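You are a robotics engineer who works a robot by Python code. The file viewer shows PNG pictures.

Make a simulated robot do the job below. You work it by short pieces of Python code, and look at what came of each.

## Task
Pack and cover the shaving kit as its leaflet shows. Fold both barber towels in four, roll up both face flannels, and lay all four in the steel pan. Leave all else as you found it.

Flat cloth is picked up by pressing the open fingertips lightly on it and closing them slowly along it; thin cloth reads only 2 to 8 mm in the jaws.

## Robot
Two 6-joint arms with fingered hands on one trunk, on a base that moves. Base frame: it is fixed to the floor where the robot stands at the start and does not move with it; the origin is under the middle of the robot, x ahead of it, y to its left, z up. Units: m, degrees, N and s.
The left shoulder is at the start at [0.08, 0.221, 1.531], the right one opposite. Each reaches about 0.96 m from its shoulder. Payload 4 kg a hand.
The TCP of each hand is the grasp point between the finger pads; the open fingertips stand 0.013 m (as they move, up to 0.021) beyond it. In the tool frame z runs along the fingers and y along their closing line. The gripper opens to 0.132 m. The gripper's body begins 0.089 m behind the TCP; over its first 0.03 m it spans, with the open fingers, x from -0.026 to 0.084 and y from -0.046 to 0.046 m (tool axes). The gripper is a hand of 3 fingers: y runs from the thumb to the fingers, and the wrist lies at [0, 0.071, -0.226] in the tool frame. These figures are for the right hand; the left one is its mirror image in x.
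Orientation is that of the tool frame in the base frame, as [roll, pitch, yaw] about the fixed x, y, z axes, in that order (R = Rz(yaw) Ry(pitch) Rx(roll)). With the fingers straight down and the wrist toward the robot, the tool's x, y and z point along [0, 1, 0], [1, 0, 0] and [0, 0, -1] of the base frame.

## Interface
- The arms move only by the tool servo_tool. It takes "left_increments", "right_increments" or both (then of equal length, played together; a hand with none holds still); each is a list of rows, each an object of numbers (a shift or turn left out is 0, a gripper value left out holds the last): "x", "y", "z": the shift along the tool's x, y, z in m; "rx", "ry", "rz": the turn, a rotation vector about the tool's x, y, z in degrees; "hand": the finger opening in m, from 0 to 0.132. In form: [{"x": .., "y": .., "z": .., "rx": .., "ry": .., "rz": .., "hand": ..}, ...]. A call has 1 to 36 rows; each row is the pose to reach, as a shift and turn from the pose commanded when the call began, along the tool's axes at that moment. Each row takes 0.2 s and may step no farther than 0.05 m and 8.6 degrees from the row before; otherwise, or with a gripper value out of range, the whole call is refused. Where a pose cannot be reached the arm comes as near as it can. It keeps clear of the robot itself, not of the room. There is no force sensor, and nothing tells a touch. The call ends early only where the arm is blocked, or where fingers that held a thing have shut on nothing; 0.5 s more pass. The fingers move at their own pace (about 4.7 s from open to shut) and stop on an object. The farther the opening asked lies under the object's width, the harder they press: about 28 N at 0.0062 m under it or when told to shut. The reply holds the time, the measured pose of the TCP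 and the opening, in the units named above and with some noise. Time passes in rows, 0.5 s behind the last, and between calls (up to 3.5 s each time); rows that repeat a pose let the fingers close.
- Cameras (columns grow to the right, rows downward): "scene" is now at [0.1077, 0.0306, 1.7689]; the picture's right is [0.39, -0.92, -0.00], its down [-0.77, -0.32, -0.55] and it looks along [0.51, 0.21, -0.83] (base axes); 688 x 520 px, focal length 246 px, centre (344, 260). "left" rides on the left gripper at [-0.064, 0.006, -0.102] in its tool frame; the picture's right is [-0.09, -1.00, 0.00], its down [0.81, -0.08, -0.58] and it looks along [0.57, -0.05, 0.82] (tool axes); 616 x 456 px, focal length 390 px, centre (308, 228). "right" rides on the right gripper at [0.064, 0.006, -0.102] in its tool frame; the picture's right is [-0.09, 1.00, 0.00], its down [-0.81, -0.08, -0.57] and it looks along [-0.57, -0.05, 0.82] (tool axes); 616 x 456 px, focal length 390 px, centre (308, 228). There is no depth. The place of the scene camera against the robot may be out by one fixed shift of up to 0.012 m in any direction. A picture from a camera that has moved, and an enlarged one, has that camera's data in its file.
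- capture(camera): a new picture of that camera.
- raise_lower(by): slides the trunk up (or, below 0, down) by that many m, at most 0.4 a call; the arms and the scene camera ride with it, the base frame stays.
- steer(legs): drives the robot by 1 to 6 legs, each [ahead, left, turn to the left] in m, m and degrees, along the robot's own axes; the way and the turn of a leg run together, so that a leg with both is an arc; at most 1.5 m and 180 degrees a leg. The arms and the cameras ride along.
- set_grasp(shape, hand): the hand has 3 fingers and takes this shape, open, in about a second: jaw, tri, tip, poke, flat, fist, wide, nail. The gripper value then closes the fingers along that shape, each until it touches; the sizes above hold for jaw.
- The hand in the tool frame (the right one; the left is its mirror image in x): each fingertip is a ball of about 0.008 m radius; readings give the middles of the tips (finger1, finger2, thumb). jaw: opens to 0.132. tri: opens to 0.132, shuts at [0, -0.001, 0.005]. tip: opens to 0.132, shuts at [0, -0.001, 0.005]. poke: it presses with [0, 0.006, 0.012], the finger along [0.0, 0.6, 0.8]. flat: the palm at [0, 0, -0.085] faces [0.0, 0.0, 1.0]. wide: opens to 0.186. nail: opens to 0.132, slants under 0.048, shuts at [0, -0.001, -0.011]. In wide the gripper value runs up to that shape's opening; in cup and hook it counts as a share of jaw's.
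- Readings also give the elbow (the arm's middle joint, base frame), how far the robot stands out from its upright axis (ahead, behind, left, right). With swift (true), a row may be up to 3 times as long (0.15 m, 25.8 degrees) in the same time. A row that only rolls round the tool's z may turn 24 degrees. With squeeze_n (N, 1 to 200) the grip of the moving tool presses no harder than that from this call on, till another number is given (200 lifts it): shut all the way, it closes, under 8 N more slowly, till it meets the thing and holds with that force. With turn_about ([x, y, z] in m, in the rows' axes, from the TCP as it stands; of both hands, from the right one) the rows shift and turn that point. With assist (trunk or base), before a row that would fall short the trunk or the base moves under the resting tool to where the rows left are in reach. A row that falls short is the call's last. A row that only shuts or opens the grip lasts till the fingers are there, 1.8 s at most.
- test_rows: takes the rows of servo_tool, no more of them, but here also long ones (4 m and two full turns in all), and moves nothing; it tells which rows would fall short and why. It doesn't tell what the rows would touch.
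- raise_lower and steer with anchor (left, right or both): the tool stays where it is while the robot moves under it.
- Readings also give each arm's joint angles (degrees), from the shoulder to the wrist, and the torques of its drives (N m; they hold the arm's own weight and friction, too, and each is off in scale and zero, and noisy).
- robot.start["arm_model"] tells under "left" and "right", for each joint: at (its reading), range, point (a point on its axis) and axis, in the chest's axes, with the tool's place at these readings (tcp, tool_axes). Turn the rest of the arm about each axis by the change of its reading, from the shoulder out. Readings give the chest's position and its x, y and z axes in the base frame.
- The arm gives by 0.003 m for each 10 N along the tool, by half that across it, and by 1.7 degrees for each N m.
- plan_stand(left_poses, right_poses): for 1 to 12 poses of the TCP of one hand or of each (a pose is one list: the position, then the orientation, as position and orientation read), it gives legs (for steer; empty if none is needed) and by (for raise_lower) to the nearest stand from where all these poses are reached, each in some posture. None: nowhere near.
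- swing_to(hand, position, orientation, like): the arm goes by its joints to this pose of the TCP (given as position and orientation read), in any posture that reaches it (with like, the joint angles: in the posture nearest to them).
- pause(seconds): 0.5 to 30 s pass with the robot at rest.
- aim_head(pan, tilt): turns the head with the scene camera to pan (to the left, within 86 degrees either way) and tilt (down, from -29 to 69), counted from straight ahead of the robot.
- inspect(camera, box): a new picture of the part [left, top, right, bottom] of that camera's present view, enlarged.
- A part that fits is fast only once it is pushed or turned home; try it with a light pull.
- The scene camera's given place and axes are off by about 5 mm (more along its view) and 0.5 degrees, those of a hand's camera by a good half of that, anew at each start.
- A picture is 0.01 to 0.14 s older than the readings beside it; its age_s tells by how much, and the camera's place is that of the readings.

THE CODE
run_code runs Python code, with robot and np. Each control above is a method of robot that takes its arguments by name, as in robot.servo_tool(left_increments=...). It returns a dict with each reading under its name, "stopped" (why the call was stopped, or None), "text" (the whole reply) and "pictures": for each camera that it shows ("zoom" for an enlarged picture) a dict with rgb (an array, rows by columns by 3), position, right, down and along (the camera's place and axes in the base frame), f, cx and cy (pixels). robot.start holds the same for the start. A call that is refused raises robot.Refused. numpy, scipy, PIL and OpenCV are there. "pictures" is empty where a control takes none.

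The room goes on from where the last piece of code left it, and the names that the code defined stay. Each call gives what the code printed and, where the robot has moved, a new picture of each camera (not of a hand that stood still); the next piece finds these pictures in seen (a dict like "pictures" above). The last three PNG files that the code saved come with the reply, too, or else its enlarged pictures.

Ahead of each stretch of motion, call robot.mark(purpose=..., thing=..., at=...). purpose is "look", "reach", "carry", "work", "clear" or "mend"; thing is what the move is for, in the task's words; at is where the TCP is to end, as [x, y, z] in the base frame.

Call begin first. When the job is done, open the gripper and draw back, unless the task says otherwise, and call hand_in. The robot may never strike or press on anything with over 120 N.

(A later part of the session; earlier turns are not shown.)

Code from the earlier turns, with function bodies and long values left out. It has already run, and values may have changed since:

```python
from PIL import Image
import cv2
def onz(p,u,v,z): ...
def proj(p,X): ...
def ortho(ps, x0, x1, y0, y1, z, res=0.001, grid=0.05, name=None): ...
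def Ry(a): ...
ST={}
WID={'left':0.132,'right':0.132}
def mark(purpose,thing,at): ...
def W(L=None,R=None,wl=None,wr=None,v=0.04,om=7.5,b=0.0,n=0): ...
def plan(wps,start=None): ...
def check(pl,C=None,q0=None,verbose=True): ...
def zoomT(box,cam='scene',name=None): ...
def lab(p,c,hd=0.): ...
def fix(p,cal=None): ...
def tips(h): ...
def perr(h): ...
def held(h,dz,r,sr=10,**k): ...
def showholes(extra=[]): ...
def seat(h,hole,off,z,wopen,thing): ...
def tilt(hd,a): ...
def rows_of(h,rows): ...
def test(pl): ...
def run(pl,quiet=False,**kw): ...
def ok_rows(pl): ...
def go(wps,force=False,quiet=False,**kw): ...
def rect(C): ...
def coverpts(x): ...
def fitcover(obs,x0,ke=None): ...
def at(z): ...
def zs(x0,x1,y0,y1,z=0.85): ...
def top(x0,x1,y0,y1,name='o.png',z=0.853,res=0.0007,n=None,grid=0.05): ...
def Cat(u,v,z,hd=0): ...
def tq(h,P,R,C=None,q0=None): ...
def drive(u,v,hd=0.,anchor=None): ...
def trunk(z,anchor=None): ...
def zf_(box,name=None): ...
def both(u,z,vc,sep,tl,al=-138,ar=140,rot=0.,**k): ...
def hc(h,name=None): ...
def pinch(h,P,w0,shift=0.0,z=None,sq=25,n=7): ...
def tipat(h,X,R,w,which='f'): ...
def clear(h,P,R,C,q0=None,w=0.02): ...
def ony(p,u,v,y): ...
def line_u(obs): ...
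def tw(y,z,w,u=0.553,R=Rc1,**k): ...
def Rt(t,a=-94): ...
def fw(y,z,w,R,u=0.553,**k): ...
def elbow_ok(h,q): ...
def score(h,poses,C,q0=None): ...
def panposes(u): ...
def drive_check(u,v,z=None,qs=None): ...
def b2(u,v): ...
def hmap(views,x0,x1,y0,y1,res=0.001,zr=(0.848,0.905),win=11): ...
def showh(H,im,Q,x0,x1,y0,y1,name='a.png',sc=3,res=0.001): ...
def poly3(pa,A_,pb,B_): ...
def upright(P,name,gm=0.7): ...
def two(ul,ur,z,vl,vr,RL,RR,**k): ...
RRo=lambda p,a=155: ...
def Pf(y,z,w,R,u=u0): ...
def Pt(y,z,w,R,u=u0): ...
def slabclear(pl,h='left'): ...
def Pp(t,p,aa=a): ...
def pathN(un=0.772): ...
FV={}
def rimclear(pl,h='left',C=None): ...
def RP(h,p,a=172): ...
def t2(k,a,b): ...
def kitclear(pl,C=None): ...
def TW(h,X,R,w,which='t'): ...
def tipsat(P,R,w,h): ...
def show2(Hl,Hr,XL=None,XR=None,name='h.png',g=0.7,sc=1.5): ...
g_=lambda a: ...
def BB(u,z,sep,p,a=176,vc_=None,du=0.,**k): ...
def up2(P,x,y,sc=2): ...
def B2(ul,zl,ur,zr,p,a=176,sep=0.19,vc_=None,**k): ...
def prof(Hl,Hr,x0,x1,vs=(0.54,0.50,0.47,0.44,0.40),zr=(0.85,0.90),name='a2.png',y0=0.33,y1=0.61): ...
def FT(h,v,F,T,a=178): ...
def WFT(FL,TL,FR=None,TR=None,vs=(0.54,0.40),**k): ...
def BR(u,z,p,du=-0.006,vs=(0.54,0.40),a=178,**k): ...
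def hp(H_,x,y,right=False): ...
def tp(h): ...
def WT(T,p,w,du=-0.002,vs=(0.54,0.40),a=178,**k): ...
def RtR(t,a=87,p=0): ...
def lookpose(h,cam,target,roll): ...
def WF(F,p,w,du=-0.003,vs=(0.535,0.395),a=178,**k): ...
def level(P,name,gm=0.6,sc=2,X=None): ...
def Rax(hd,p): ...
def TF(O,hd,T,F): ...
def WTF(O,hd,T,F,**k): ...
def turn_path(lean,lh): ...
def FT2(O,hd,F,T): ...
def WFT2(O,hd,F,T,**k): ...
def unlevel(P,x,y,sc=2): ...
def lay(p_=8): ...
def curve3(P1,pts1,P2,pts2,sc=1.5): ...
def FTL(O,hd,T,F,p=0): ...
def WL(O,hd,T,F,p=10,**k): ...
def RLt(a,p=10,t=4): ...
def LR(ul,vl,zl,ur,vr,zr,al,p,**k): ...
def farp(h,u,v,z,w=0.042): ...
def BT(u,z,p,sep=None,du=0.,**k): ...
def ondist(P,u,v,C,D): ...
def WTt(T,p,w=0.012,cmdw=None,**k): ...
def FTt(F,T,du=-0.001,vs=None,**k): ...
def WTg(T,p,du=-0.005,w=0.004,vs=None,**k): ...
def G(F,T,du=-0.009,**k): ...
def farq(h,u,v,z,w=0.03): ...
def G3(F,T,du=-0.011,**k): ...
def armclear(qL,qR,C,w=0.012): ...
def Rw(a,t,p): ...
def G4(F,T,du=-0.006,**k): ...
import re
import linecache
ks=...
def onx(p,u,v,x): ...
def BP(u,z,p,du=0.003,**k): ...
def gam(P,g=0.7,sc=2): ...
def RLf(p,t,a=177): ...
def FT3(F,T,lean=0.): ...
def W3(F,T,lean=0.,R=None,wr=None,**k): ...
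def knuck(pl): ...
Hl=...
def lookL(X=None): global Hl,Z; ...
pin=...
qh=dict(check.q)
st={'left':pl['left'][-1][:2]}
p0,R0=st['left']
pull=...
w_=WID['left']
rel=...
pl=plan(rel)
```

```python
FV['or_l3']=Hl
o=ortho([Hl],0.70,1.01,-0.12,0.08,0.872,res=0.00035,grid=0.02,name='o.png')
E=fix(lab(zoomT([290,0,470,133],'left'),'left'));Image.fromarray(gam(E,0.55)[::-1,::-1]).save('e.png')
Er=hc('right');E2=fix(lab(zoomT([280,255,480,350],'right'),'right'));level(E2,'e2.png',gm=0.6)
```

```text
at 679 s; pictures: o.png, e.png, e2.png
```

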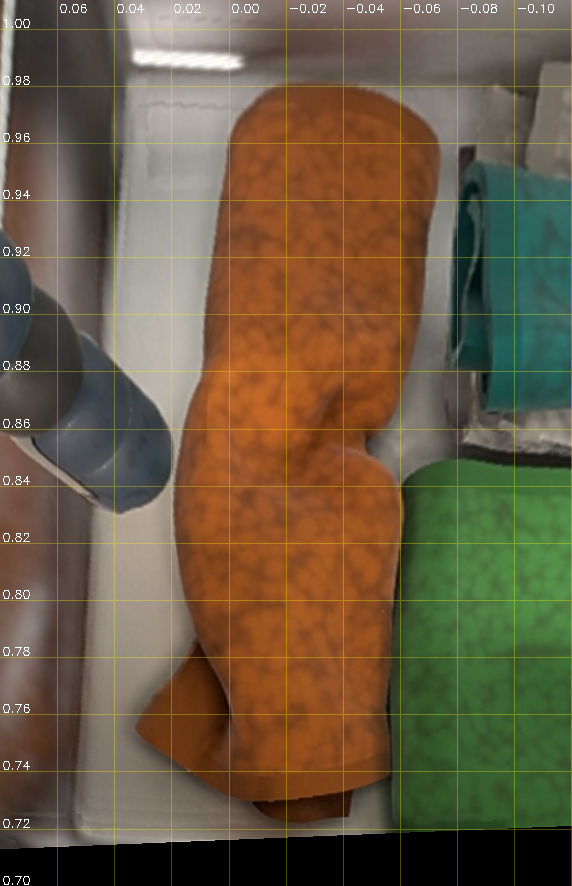

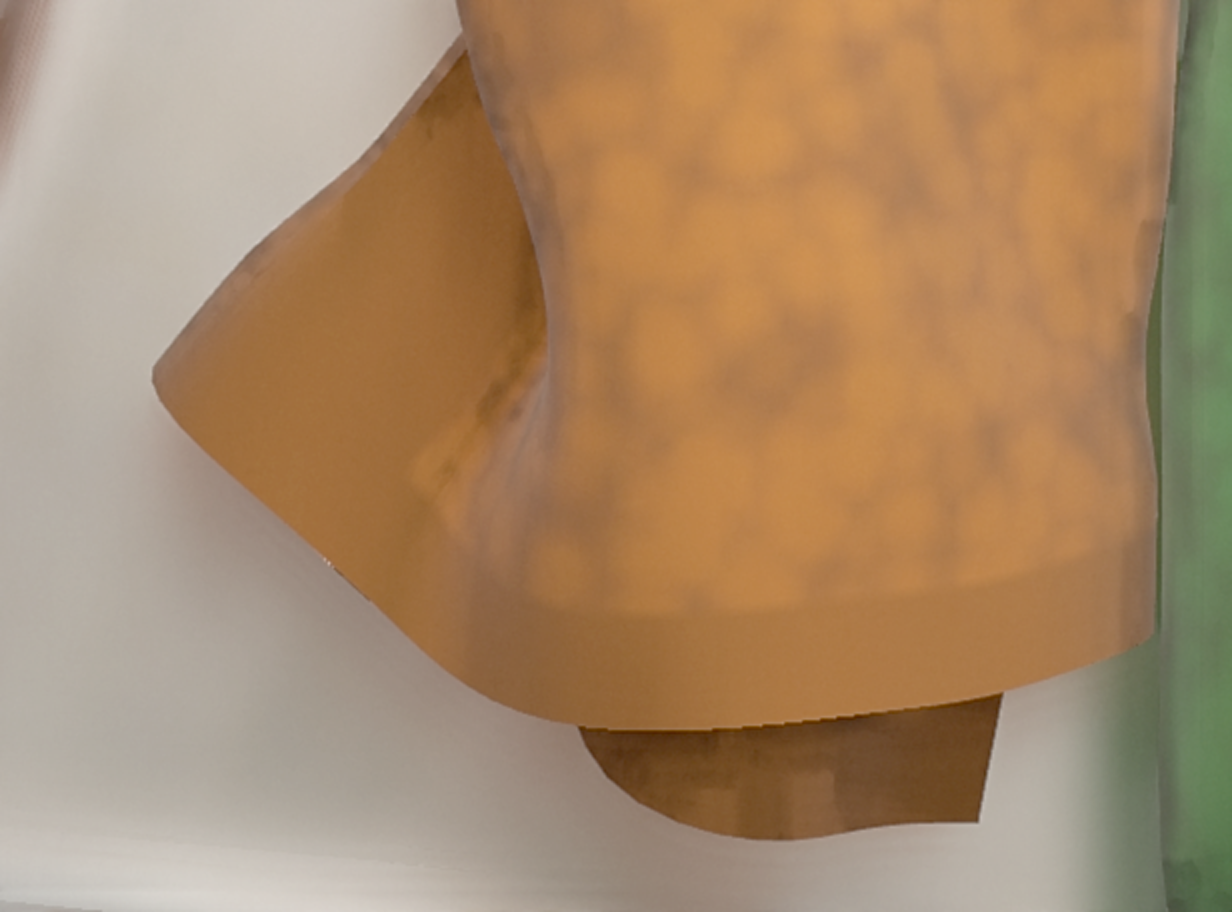

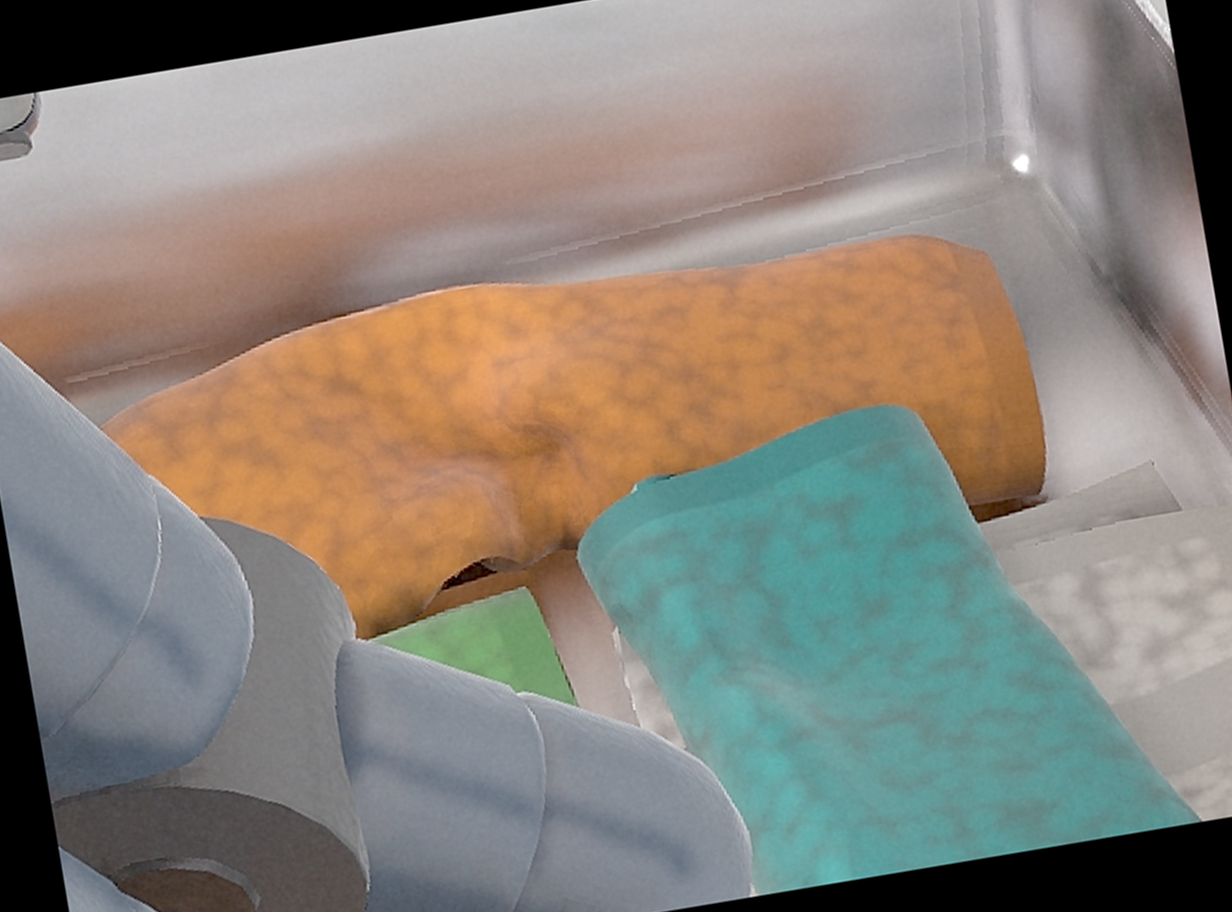

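```python
for k in ('s1_or','s2_or'):
    P=FV[k];im=np.asarray(P['rgb']).astype(np.uint8);hsv=cv2.cvtColor(im,cv2.COLOR_RGB2HSV)
    m=((hsv[...,0]>5)&(hsv[...,0]<22)&(hsv[...,1]>160)).astype(np.uint8);m=cv2.morphologyEx(m,cv2.MORPH_OPEN,np.ones((5,5)))
    cs=max(cv2.findContours(m,0,1)[0],key=cv2.contourArea)[:,0]
    X=np.array([onz(P,x,y,0.853)[:2] for x,y in cs[::3]],np.float32);print(k,cv2.minAreaRect(X))
Image.fromarray(np.hstack([np.asarray(FV[k]['rgb']).astype(np.uint8) for k in ('s1_or','s2_or')])).save('b.png')
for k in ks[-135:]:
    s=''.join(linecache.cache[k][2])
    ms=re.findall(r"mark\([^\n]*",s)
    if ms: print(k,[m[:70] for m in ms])
```

```text
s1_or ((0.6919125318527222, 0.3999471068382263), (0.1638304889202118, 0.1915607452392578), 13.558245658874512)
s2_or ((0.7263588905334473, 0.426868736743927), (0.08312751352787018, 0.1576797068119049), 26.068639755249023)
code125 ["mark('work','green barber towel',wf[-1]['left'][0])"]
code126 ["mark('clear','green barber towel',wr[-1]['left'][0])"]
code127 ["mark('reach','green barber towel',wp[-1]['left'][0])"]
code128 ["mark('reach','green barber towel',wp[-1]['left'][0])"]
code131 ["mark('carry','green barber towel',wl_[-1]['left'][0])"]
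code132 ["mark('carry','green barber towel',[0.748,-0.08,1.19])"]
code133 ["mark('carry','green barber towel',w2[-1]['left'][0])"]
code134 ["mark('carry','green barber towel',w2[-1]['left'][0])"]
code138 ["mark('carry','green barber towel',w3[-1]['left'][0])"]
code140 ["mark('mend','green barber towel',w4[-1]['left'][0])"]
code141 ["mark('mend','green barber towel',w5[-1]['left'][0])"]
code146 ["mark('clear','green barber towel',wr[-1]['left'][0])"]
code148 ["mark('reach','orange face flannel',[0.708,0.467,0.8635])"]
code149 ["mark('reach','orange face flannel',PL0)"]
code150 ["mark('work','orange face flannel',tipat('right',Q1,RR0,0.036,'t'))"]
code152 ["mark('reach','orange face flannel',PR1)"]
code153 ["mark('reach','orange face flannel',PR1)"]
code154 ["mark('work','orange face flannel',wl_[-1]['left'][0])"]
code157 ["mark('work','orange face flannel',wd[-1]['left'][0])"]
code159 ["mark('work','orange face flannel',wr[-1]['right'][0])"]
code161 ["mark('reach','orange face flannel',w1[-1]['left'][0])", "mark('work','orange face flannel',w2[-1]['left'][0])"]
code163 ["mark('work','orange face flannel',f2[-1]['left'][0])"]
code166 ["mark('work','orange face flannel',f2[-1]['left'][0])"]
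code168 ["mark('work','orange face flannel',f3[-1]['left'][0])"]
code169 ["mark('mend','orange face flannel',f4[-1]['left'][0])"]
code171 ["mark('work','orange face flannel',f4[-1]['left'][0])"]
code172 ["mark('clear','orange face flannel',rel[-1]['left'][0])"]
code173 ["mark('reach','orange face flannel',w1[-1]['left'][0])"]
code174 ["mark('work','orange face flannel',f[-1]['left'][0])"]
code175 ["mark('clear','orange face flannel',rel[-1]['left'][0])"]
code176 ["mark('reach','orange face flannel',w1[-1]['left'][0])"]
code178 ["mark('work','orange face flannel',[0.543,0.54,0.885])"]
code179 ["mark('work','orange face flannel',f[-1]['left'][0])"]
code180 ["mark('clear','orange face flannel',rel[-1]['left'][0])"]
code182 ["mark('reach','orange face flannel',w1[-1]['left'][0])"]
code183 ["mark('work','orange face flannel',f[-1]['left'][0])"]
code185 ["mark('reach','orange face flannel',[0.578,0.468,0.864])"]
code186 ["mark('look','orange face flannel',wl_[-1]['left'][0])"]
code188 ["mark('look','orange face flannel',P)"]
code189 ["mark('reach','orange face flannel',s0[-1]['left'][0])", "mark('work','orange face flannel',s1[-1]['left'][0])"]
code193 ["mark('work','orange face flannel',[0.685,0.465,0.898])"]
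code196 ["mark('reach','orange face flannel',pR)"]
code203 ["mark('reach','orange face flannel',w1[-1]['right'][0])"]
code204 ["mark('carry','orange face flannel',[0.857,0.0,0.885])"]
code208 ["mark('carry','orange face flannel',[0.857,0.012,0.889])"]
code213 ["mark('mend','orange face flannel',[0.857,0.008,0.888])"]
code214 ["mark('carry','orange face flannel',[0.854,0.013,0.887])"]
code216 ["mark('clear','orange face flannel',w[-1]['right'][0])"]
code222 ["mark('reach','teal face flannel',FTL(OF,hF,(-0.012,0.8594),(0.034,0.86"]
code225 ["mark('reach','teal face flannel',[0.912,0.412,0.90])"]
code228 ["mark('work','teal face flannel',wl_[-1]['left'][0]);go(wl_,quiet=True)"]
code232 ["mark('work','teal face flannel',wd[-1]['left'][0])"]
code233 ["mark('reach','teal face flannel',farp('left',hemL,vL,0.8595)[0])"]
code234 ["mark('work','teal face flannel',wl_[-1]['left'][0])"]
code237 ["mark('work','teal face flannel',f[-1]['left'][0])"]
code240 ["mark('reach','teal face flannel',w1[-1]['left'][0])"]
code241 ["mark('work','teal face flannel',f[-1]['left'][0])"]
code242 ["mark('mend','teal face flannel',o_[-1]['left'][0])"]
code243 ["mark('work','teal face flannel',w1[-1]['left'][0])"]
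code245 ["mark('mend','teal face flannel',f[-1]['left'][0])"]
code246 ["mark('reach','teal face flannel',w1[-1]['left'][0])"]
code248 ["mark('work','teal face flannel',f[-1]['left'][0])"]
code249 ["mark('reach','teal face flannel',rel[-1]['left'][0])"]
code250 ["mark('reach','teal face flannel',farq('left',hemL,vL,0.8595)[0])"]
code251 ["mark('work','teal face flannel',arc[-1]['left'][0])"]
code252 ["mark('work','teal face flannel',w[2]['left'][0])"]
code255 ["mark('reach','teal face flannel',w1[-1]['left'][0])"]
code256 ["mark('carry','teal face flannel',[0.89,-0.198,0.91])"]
at 679 s; pictures: b.png
```

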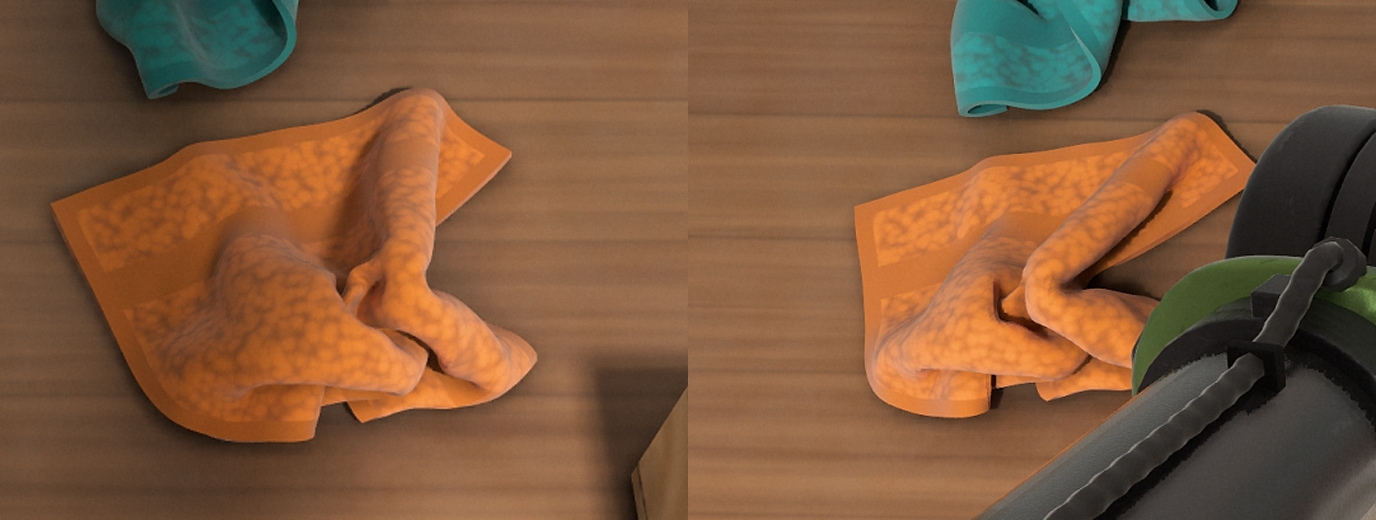

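```python
for ln in (-10,-13):
    ap=[W3([0.770,-0.106,0.93],[0.766,0.018,0.912],ln+2,v=0.012,b=0.01,n=9),W3([0.770,-0.108,0.892],[0.765,0.020,0.876],ln,v=0.009,b=0.003),W3([0.770,-0.108,0.891],[0.765,0.020,0.867],ln,v=0.004)]
    dr=[W3([0.764,-0.092,0.891],[0.758,-0.009,0.867],ln,v=0.004,n=8)]
    pl=plan(ap+dr);check(pl);print(min(rimclear(pl)),min(knuck(pl)),[round(float(r[2]),3) for r in pl['left']])
a=gam(E,0.55)
for uv in proj(E,np.array([[0.765,0.020,0.868],[0.758,-0.009,0.867]])): cv2.circle(a,(int(uv[0]*2),int(uv[1]*2)),7,(255,0,255),-1)
Image.fromarray(a[::-1,::-1]).save('e.png')
```

```text
left rows 23 ikerr 0.0002@1 qmin [ -12   20   37  -33 -103  -88] qmax [ -8  31  75 -22 -84 -73] dq 5.0 leaf 0.041 tab 0.096
arm-arm 0.184
(0.002, 5) 0.007 [0.069, 0.074, 0.079, 0.084, 0.088, 0.093, 0.098, 0.103, 0.108, 0.11, 0.111, 0.112, 0.112, 0.113, 0.114, 0.109, 0.103, 0.098, 0.092, 0.087, 0.082, 0.076, 0.071]
left rows 23 ikerr 0.0001@13 qmin [ -11   20   28  -32 -103  -88] qmax [ -8  35  75 -21 -82 -73] dq 6.0 leaf 0.053 tab 0.095
arm-arm 0.184
(0.001, 5) 0.007 [0.069, 0.074, 0.079, 0.084, 0.088, 0.093, 0.098, 0.103, 0.108, 0.11, 0.111, 0.112, 0.112, 0.113, 0.114, 0.109, 0.103, 0.098, 0.092, 0.087, 0.082, 0.076, 0.071]
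at 679 s; pictures: e.png
```

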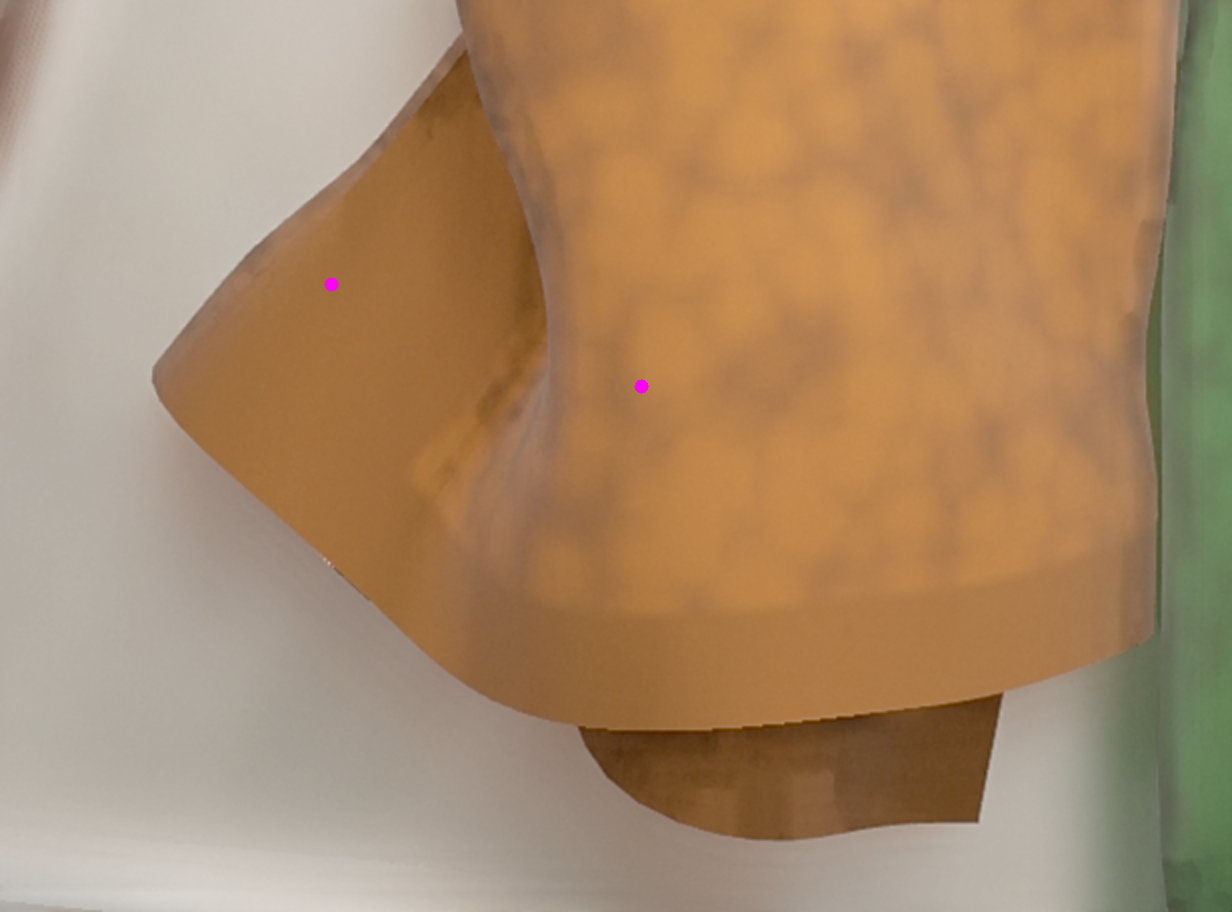

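```python
ln=-12
ap=[W3([0.770,-0.106,0.932],[0.766,0.017,0.912],ln+2,v=0.012,b=0.01,n=9),W3([0.770,-0.108,0.898],[0.765,0.019,0.876],ln,v=0.009,b=0.003),W3([0.770,-0.108,0.894],[0.764,0.019,0.8672],ln,v=0.004)]
dr=[W3([0.764,-0.102,0.895],[0.757,-0.010,0.8672],ln,v=0.004,n=8)]
pl=plan(ap+dr);check(pl);print(min(rimclear(pl)),min(knuck(pl)))
mark('mend','orange face flannel',dr[-1]['left'][0]);go(ap+dr,quiet=True,squeeze_n=12)
lookL();print(ST['left_joint torques'])
```

```text
left rows 23 ikerr 0.0002@14 qmin [ -11   20   34  -32 -103  -88] qmax [ -8  32  75 -21 -83 -76] dq 5.0 leaf 0.048 tab 0.097
arm-arm 0.185
(0.001, 5) 0.007
[[ 0.752 -0.104  0.898]
 [ 0.776 -0.103  0.893]
 [ 0.758 -0.011  0.868]] 0.0795
[1.75, 15.33, -0.2, 6.85, -0.14, -0.22, 0.09]
at 684 s; pictures: scene, left, h.png, z.png
```

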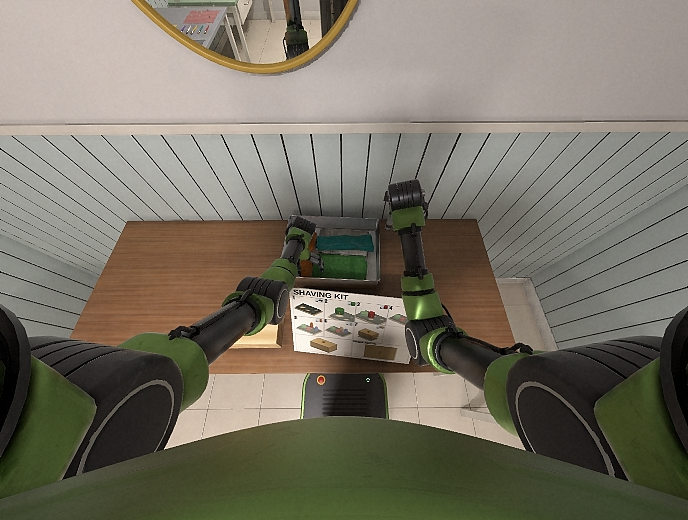

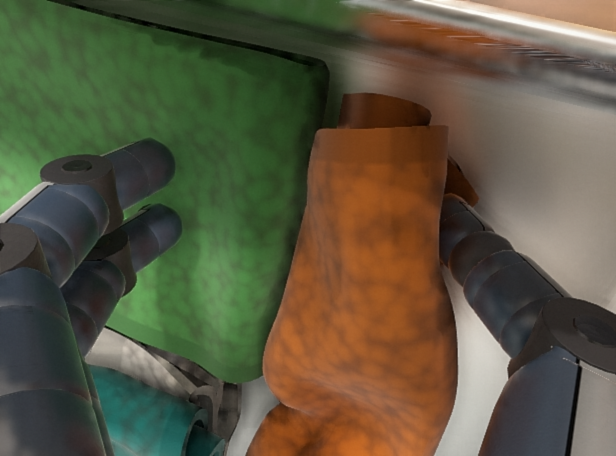

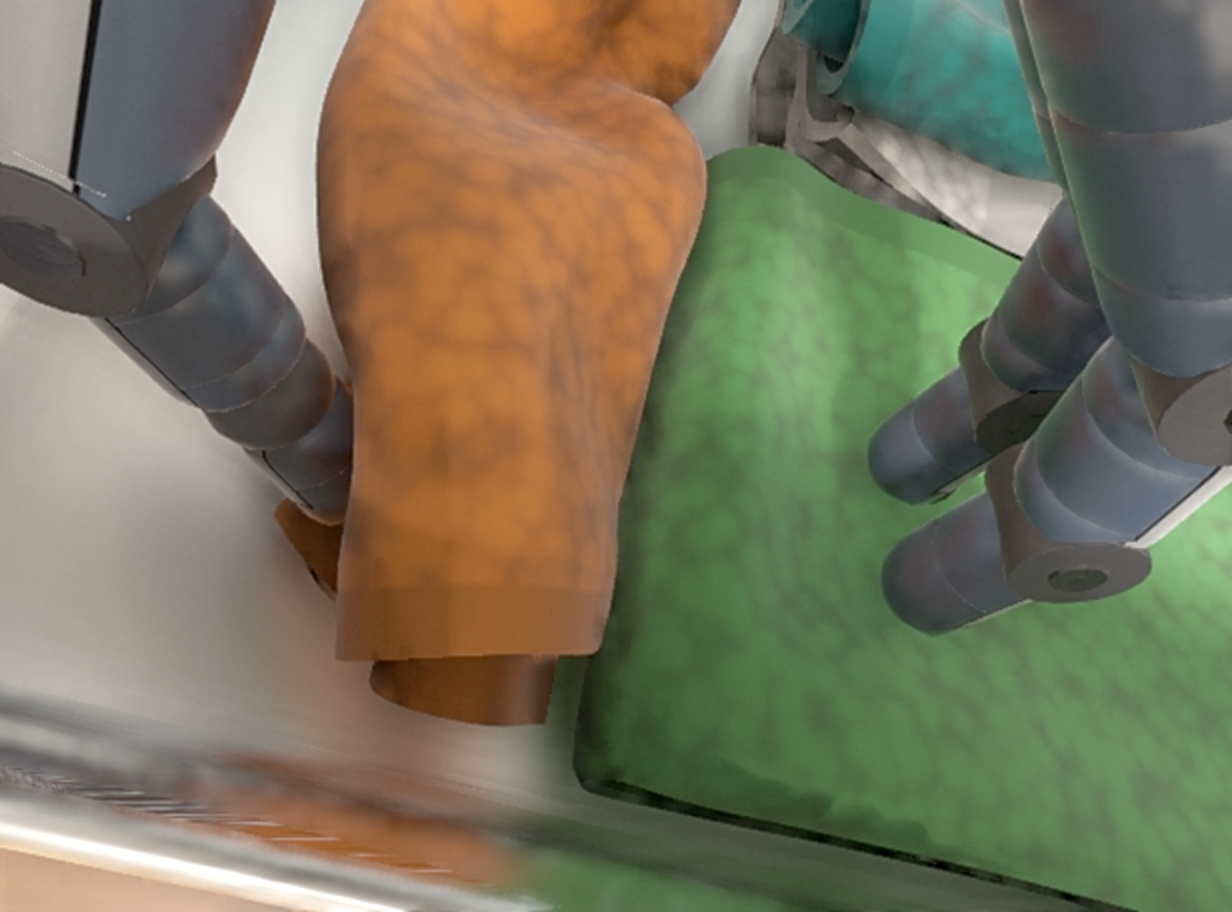

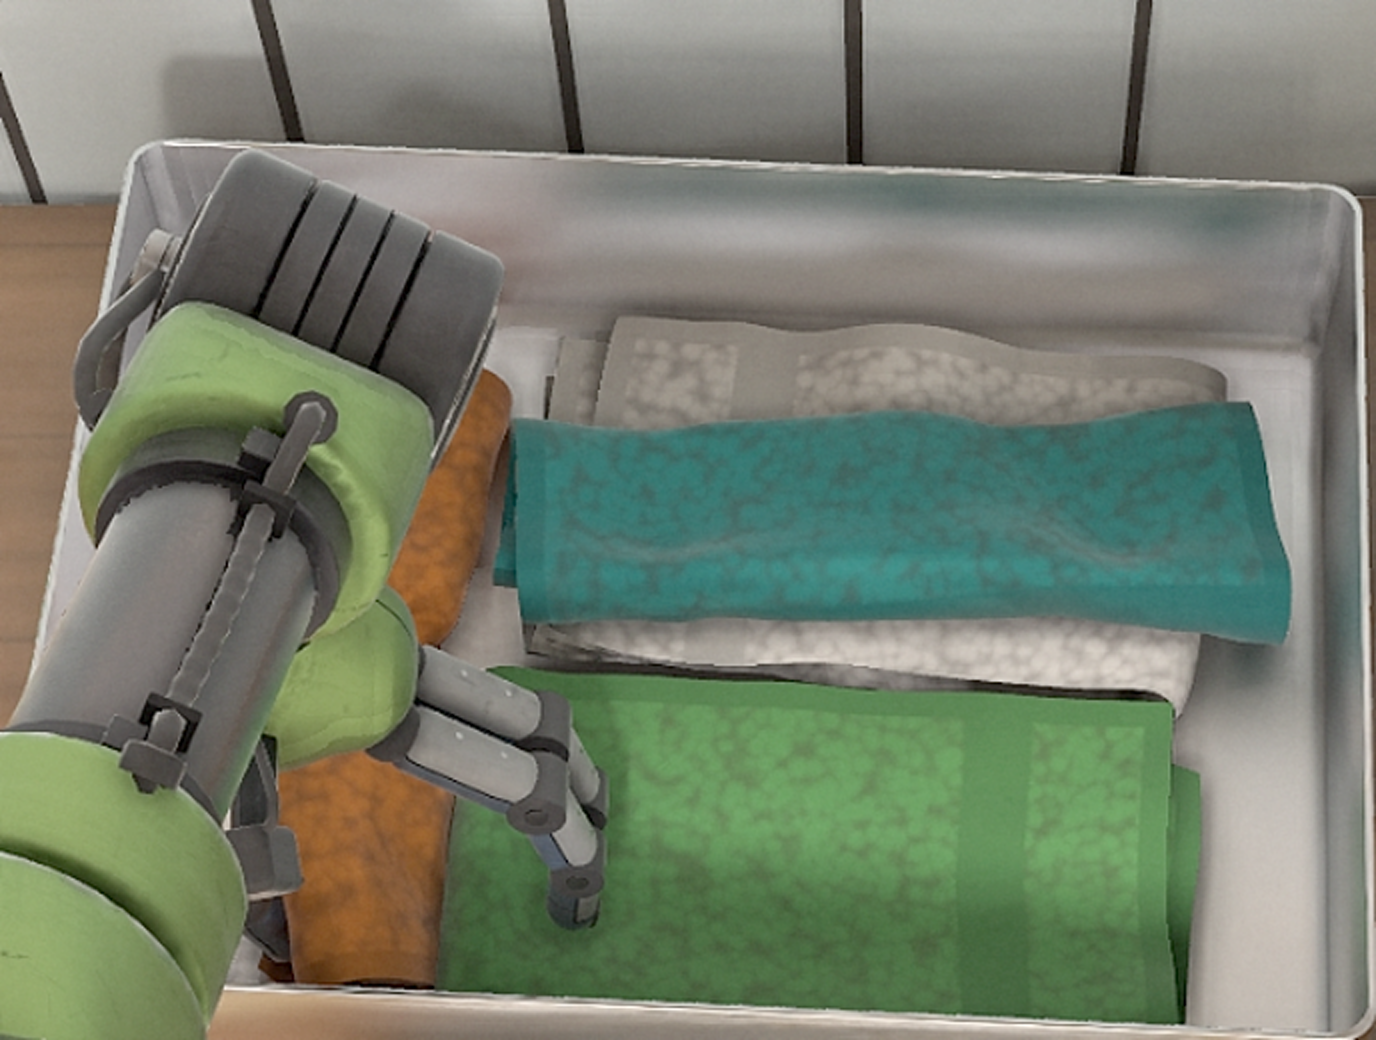

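```python
rel=[W3([0.764,-0.102,0.903],[0.757,-0.006,0.877],-12,v=0.004,b=0.003),W3([0.766,-0.096,0.93],[0.760,0.008,0.908],-11,v=0.008,b=0.01),W3([0.785,-0.09,1.03],[0.785,0.018,1.02],-4,v=0.02)]
pl=plan(rel);check(pl);print(min(rimclear(pl)),min(knuck(pl)))
mark('clear','orange face flannel',rel[-1]['left'][0]);go(rel,quiet=True)
lookL();o=ortho([Hl],0.70,1.01,-0.12,0.08,0.872,res=0.00035,grid=0.02,name='o.png')
```

```text
left rows 12 ikerr 0.0002@4 qmin [ -12   22   41  -35 -106  -87] qmax [ -9  29  76 -21 -85 -78] dq 5.0 leaf 0.048 tab 0.101
arm-arm 0.173
(0.018, 5) 0.005
[[ 0.773 -0.09   1.03 ]
 [ 0.797 -0.091  1.029]
 [ 0.785  0.017  1.02 ]] 0.0938
at 687 s; pictures: scene, left, h.png, z.png, o.png
```

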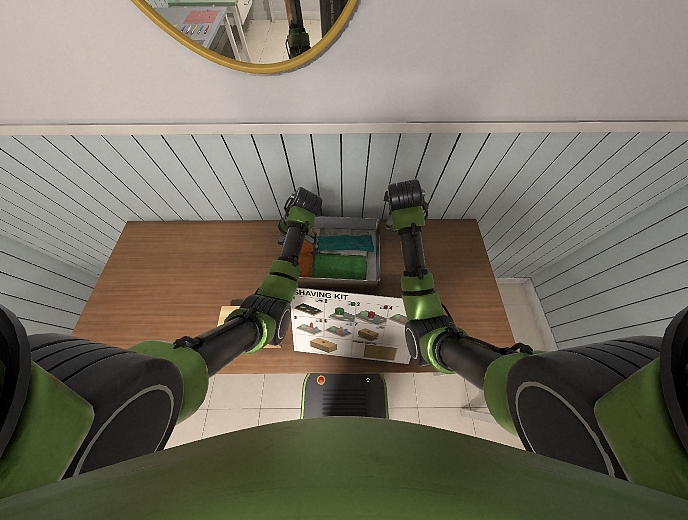

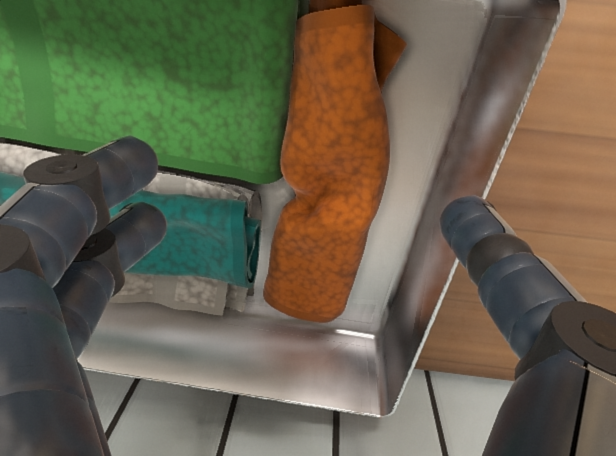

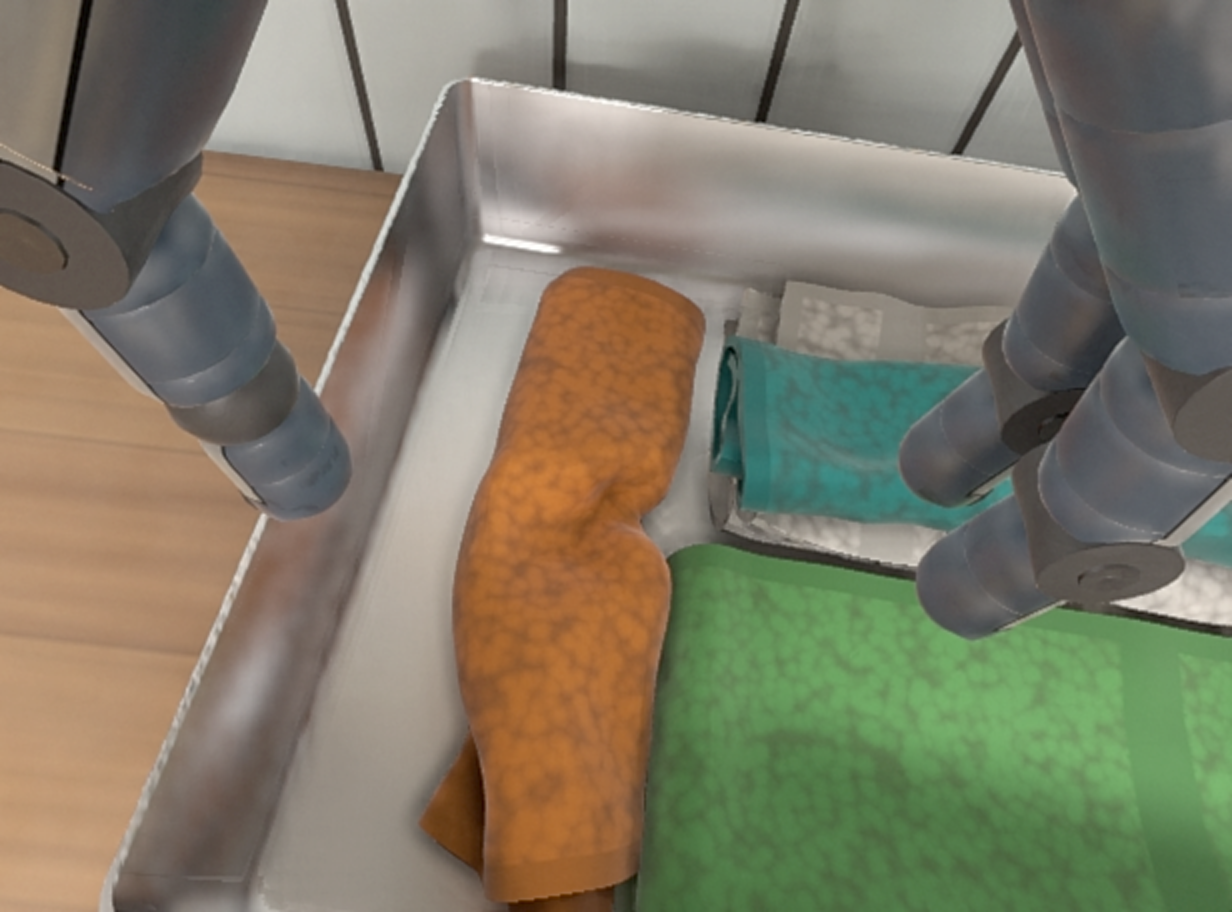

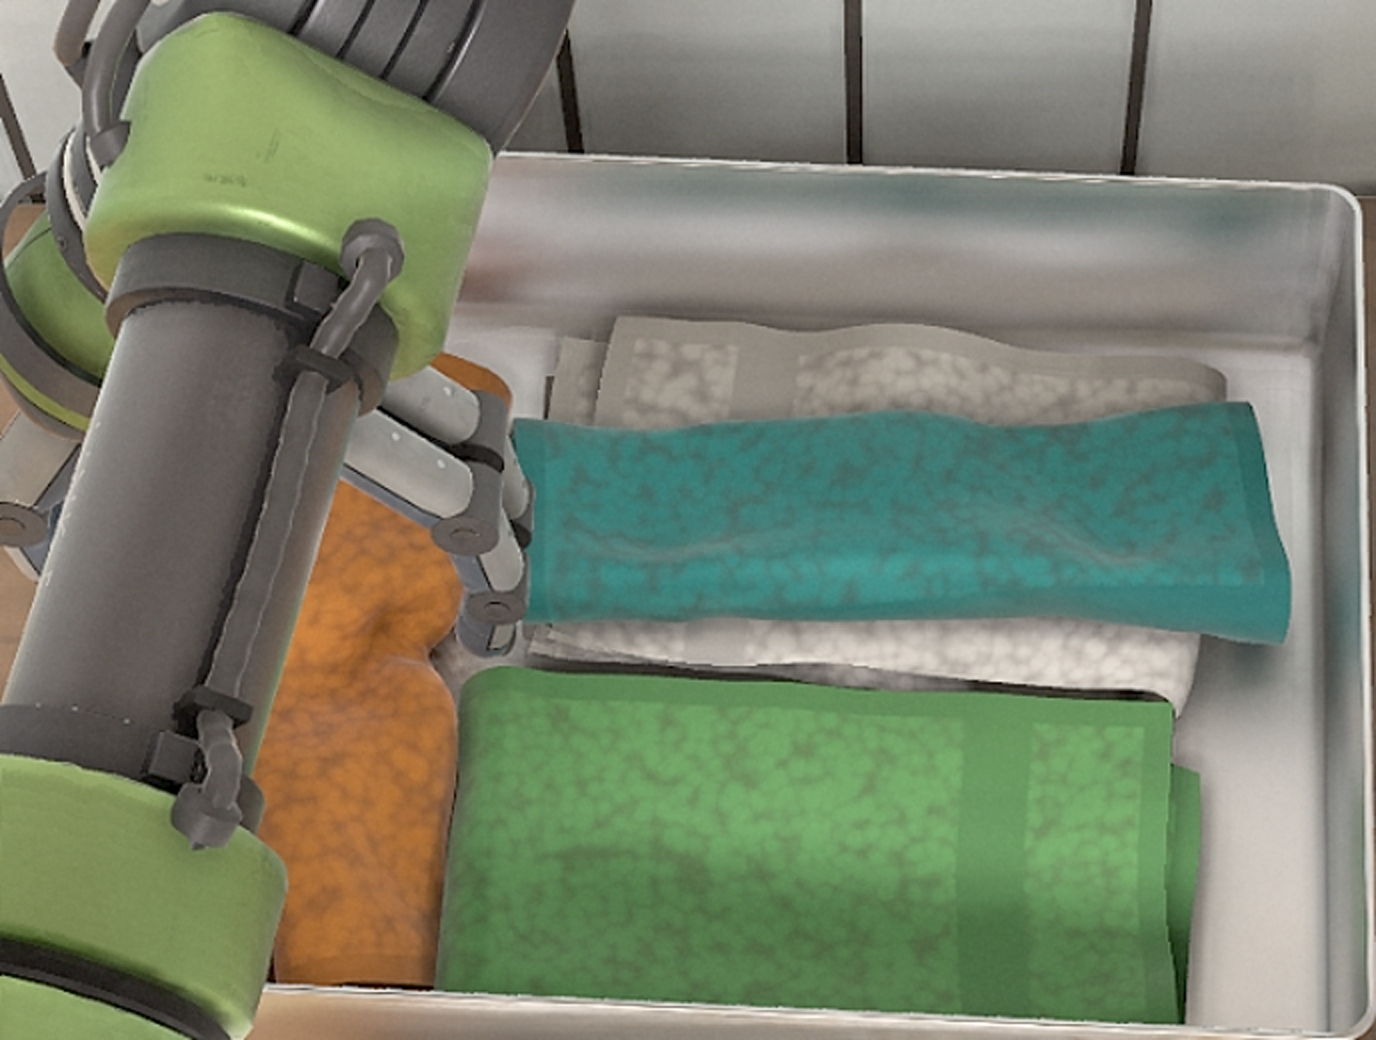

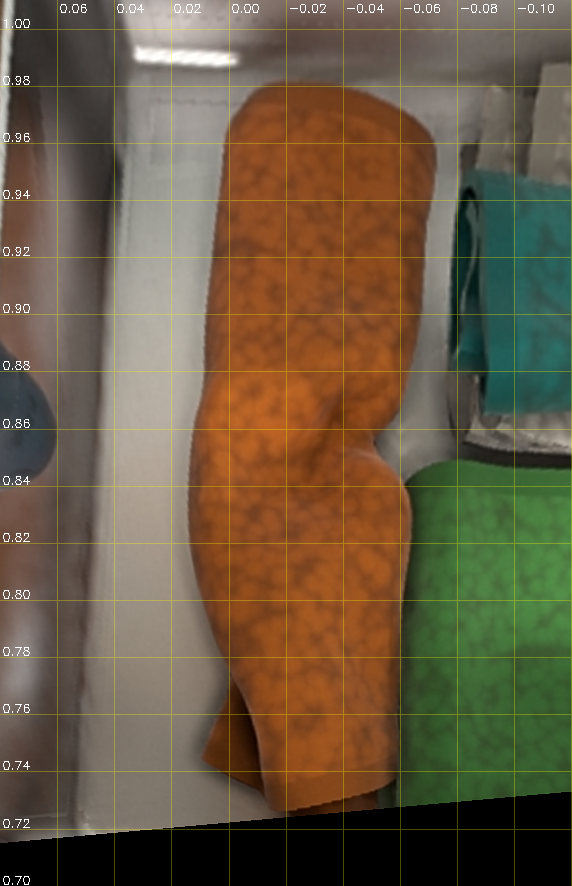

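```python
fin=[W(L=([0.78,0.20,1.17],RP('left',0,115)),R=([0.79,-0.47,1.20],RP('right',6,150)),wl=0.10,wr=0.085,v=0.03,n=9)]
pl=plan(fin);ok=check(pl);print(kitclear(pl))
if ok:
    mark('clear','steel pan',fin[-1]['left'][0]);go(fin,quiet=True)
    Z=zf_([272,205,392,296]);Image.fromarray(gam(Z)).save('z.png')
    Z2=zf_([200,265,430,400]);Image.fromarray(gam(Z2,0.85)).save('z2.png')
    top(0.68,1.03,-0.38,0.08,z=0.88,res=0.0005)
```

```text
left rows 10 ikerr 0.0000@0 qmin [ -10   17   80  -38 -106 -139] qmax [ 14  20 103 -30 -94 -92] dq 5.0 leaf 0.092 tab 0.262
right rows 10 ikerr 0.0001@0 qmin [  -9   13  104  -17  -87 -158] qmax [   2   14  116  -16  -76 -157] dq 1.0 leaf 0.110 tab 0.316
arm-arm 0.198
0.212
at 690 s; pictures: scene, right, left, z.png, z2.png, o.png
```

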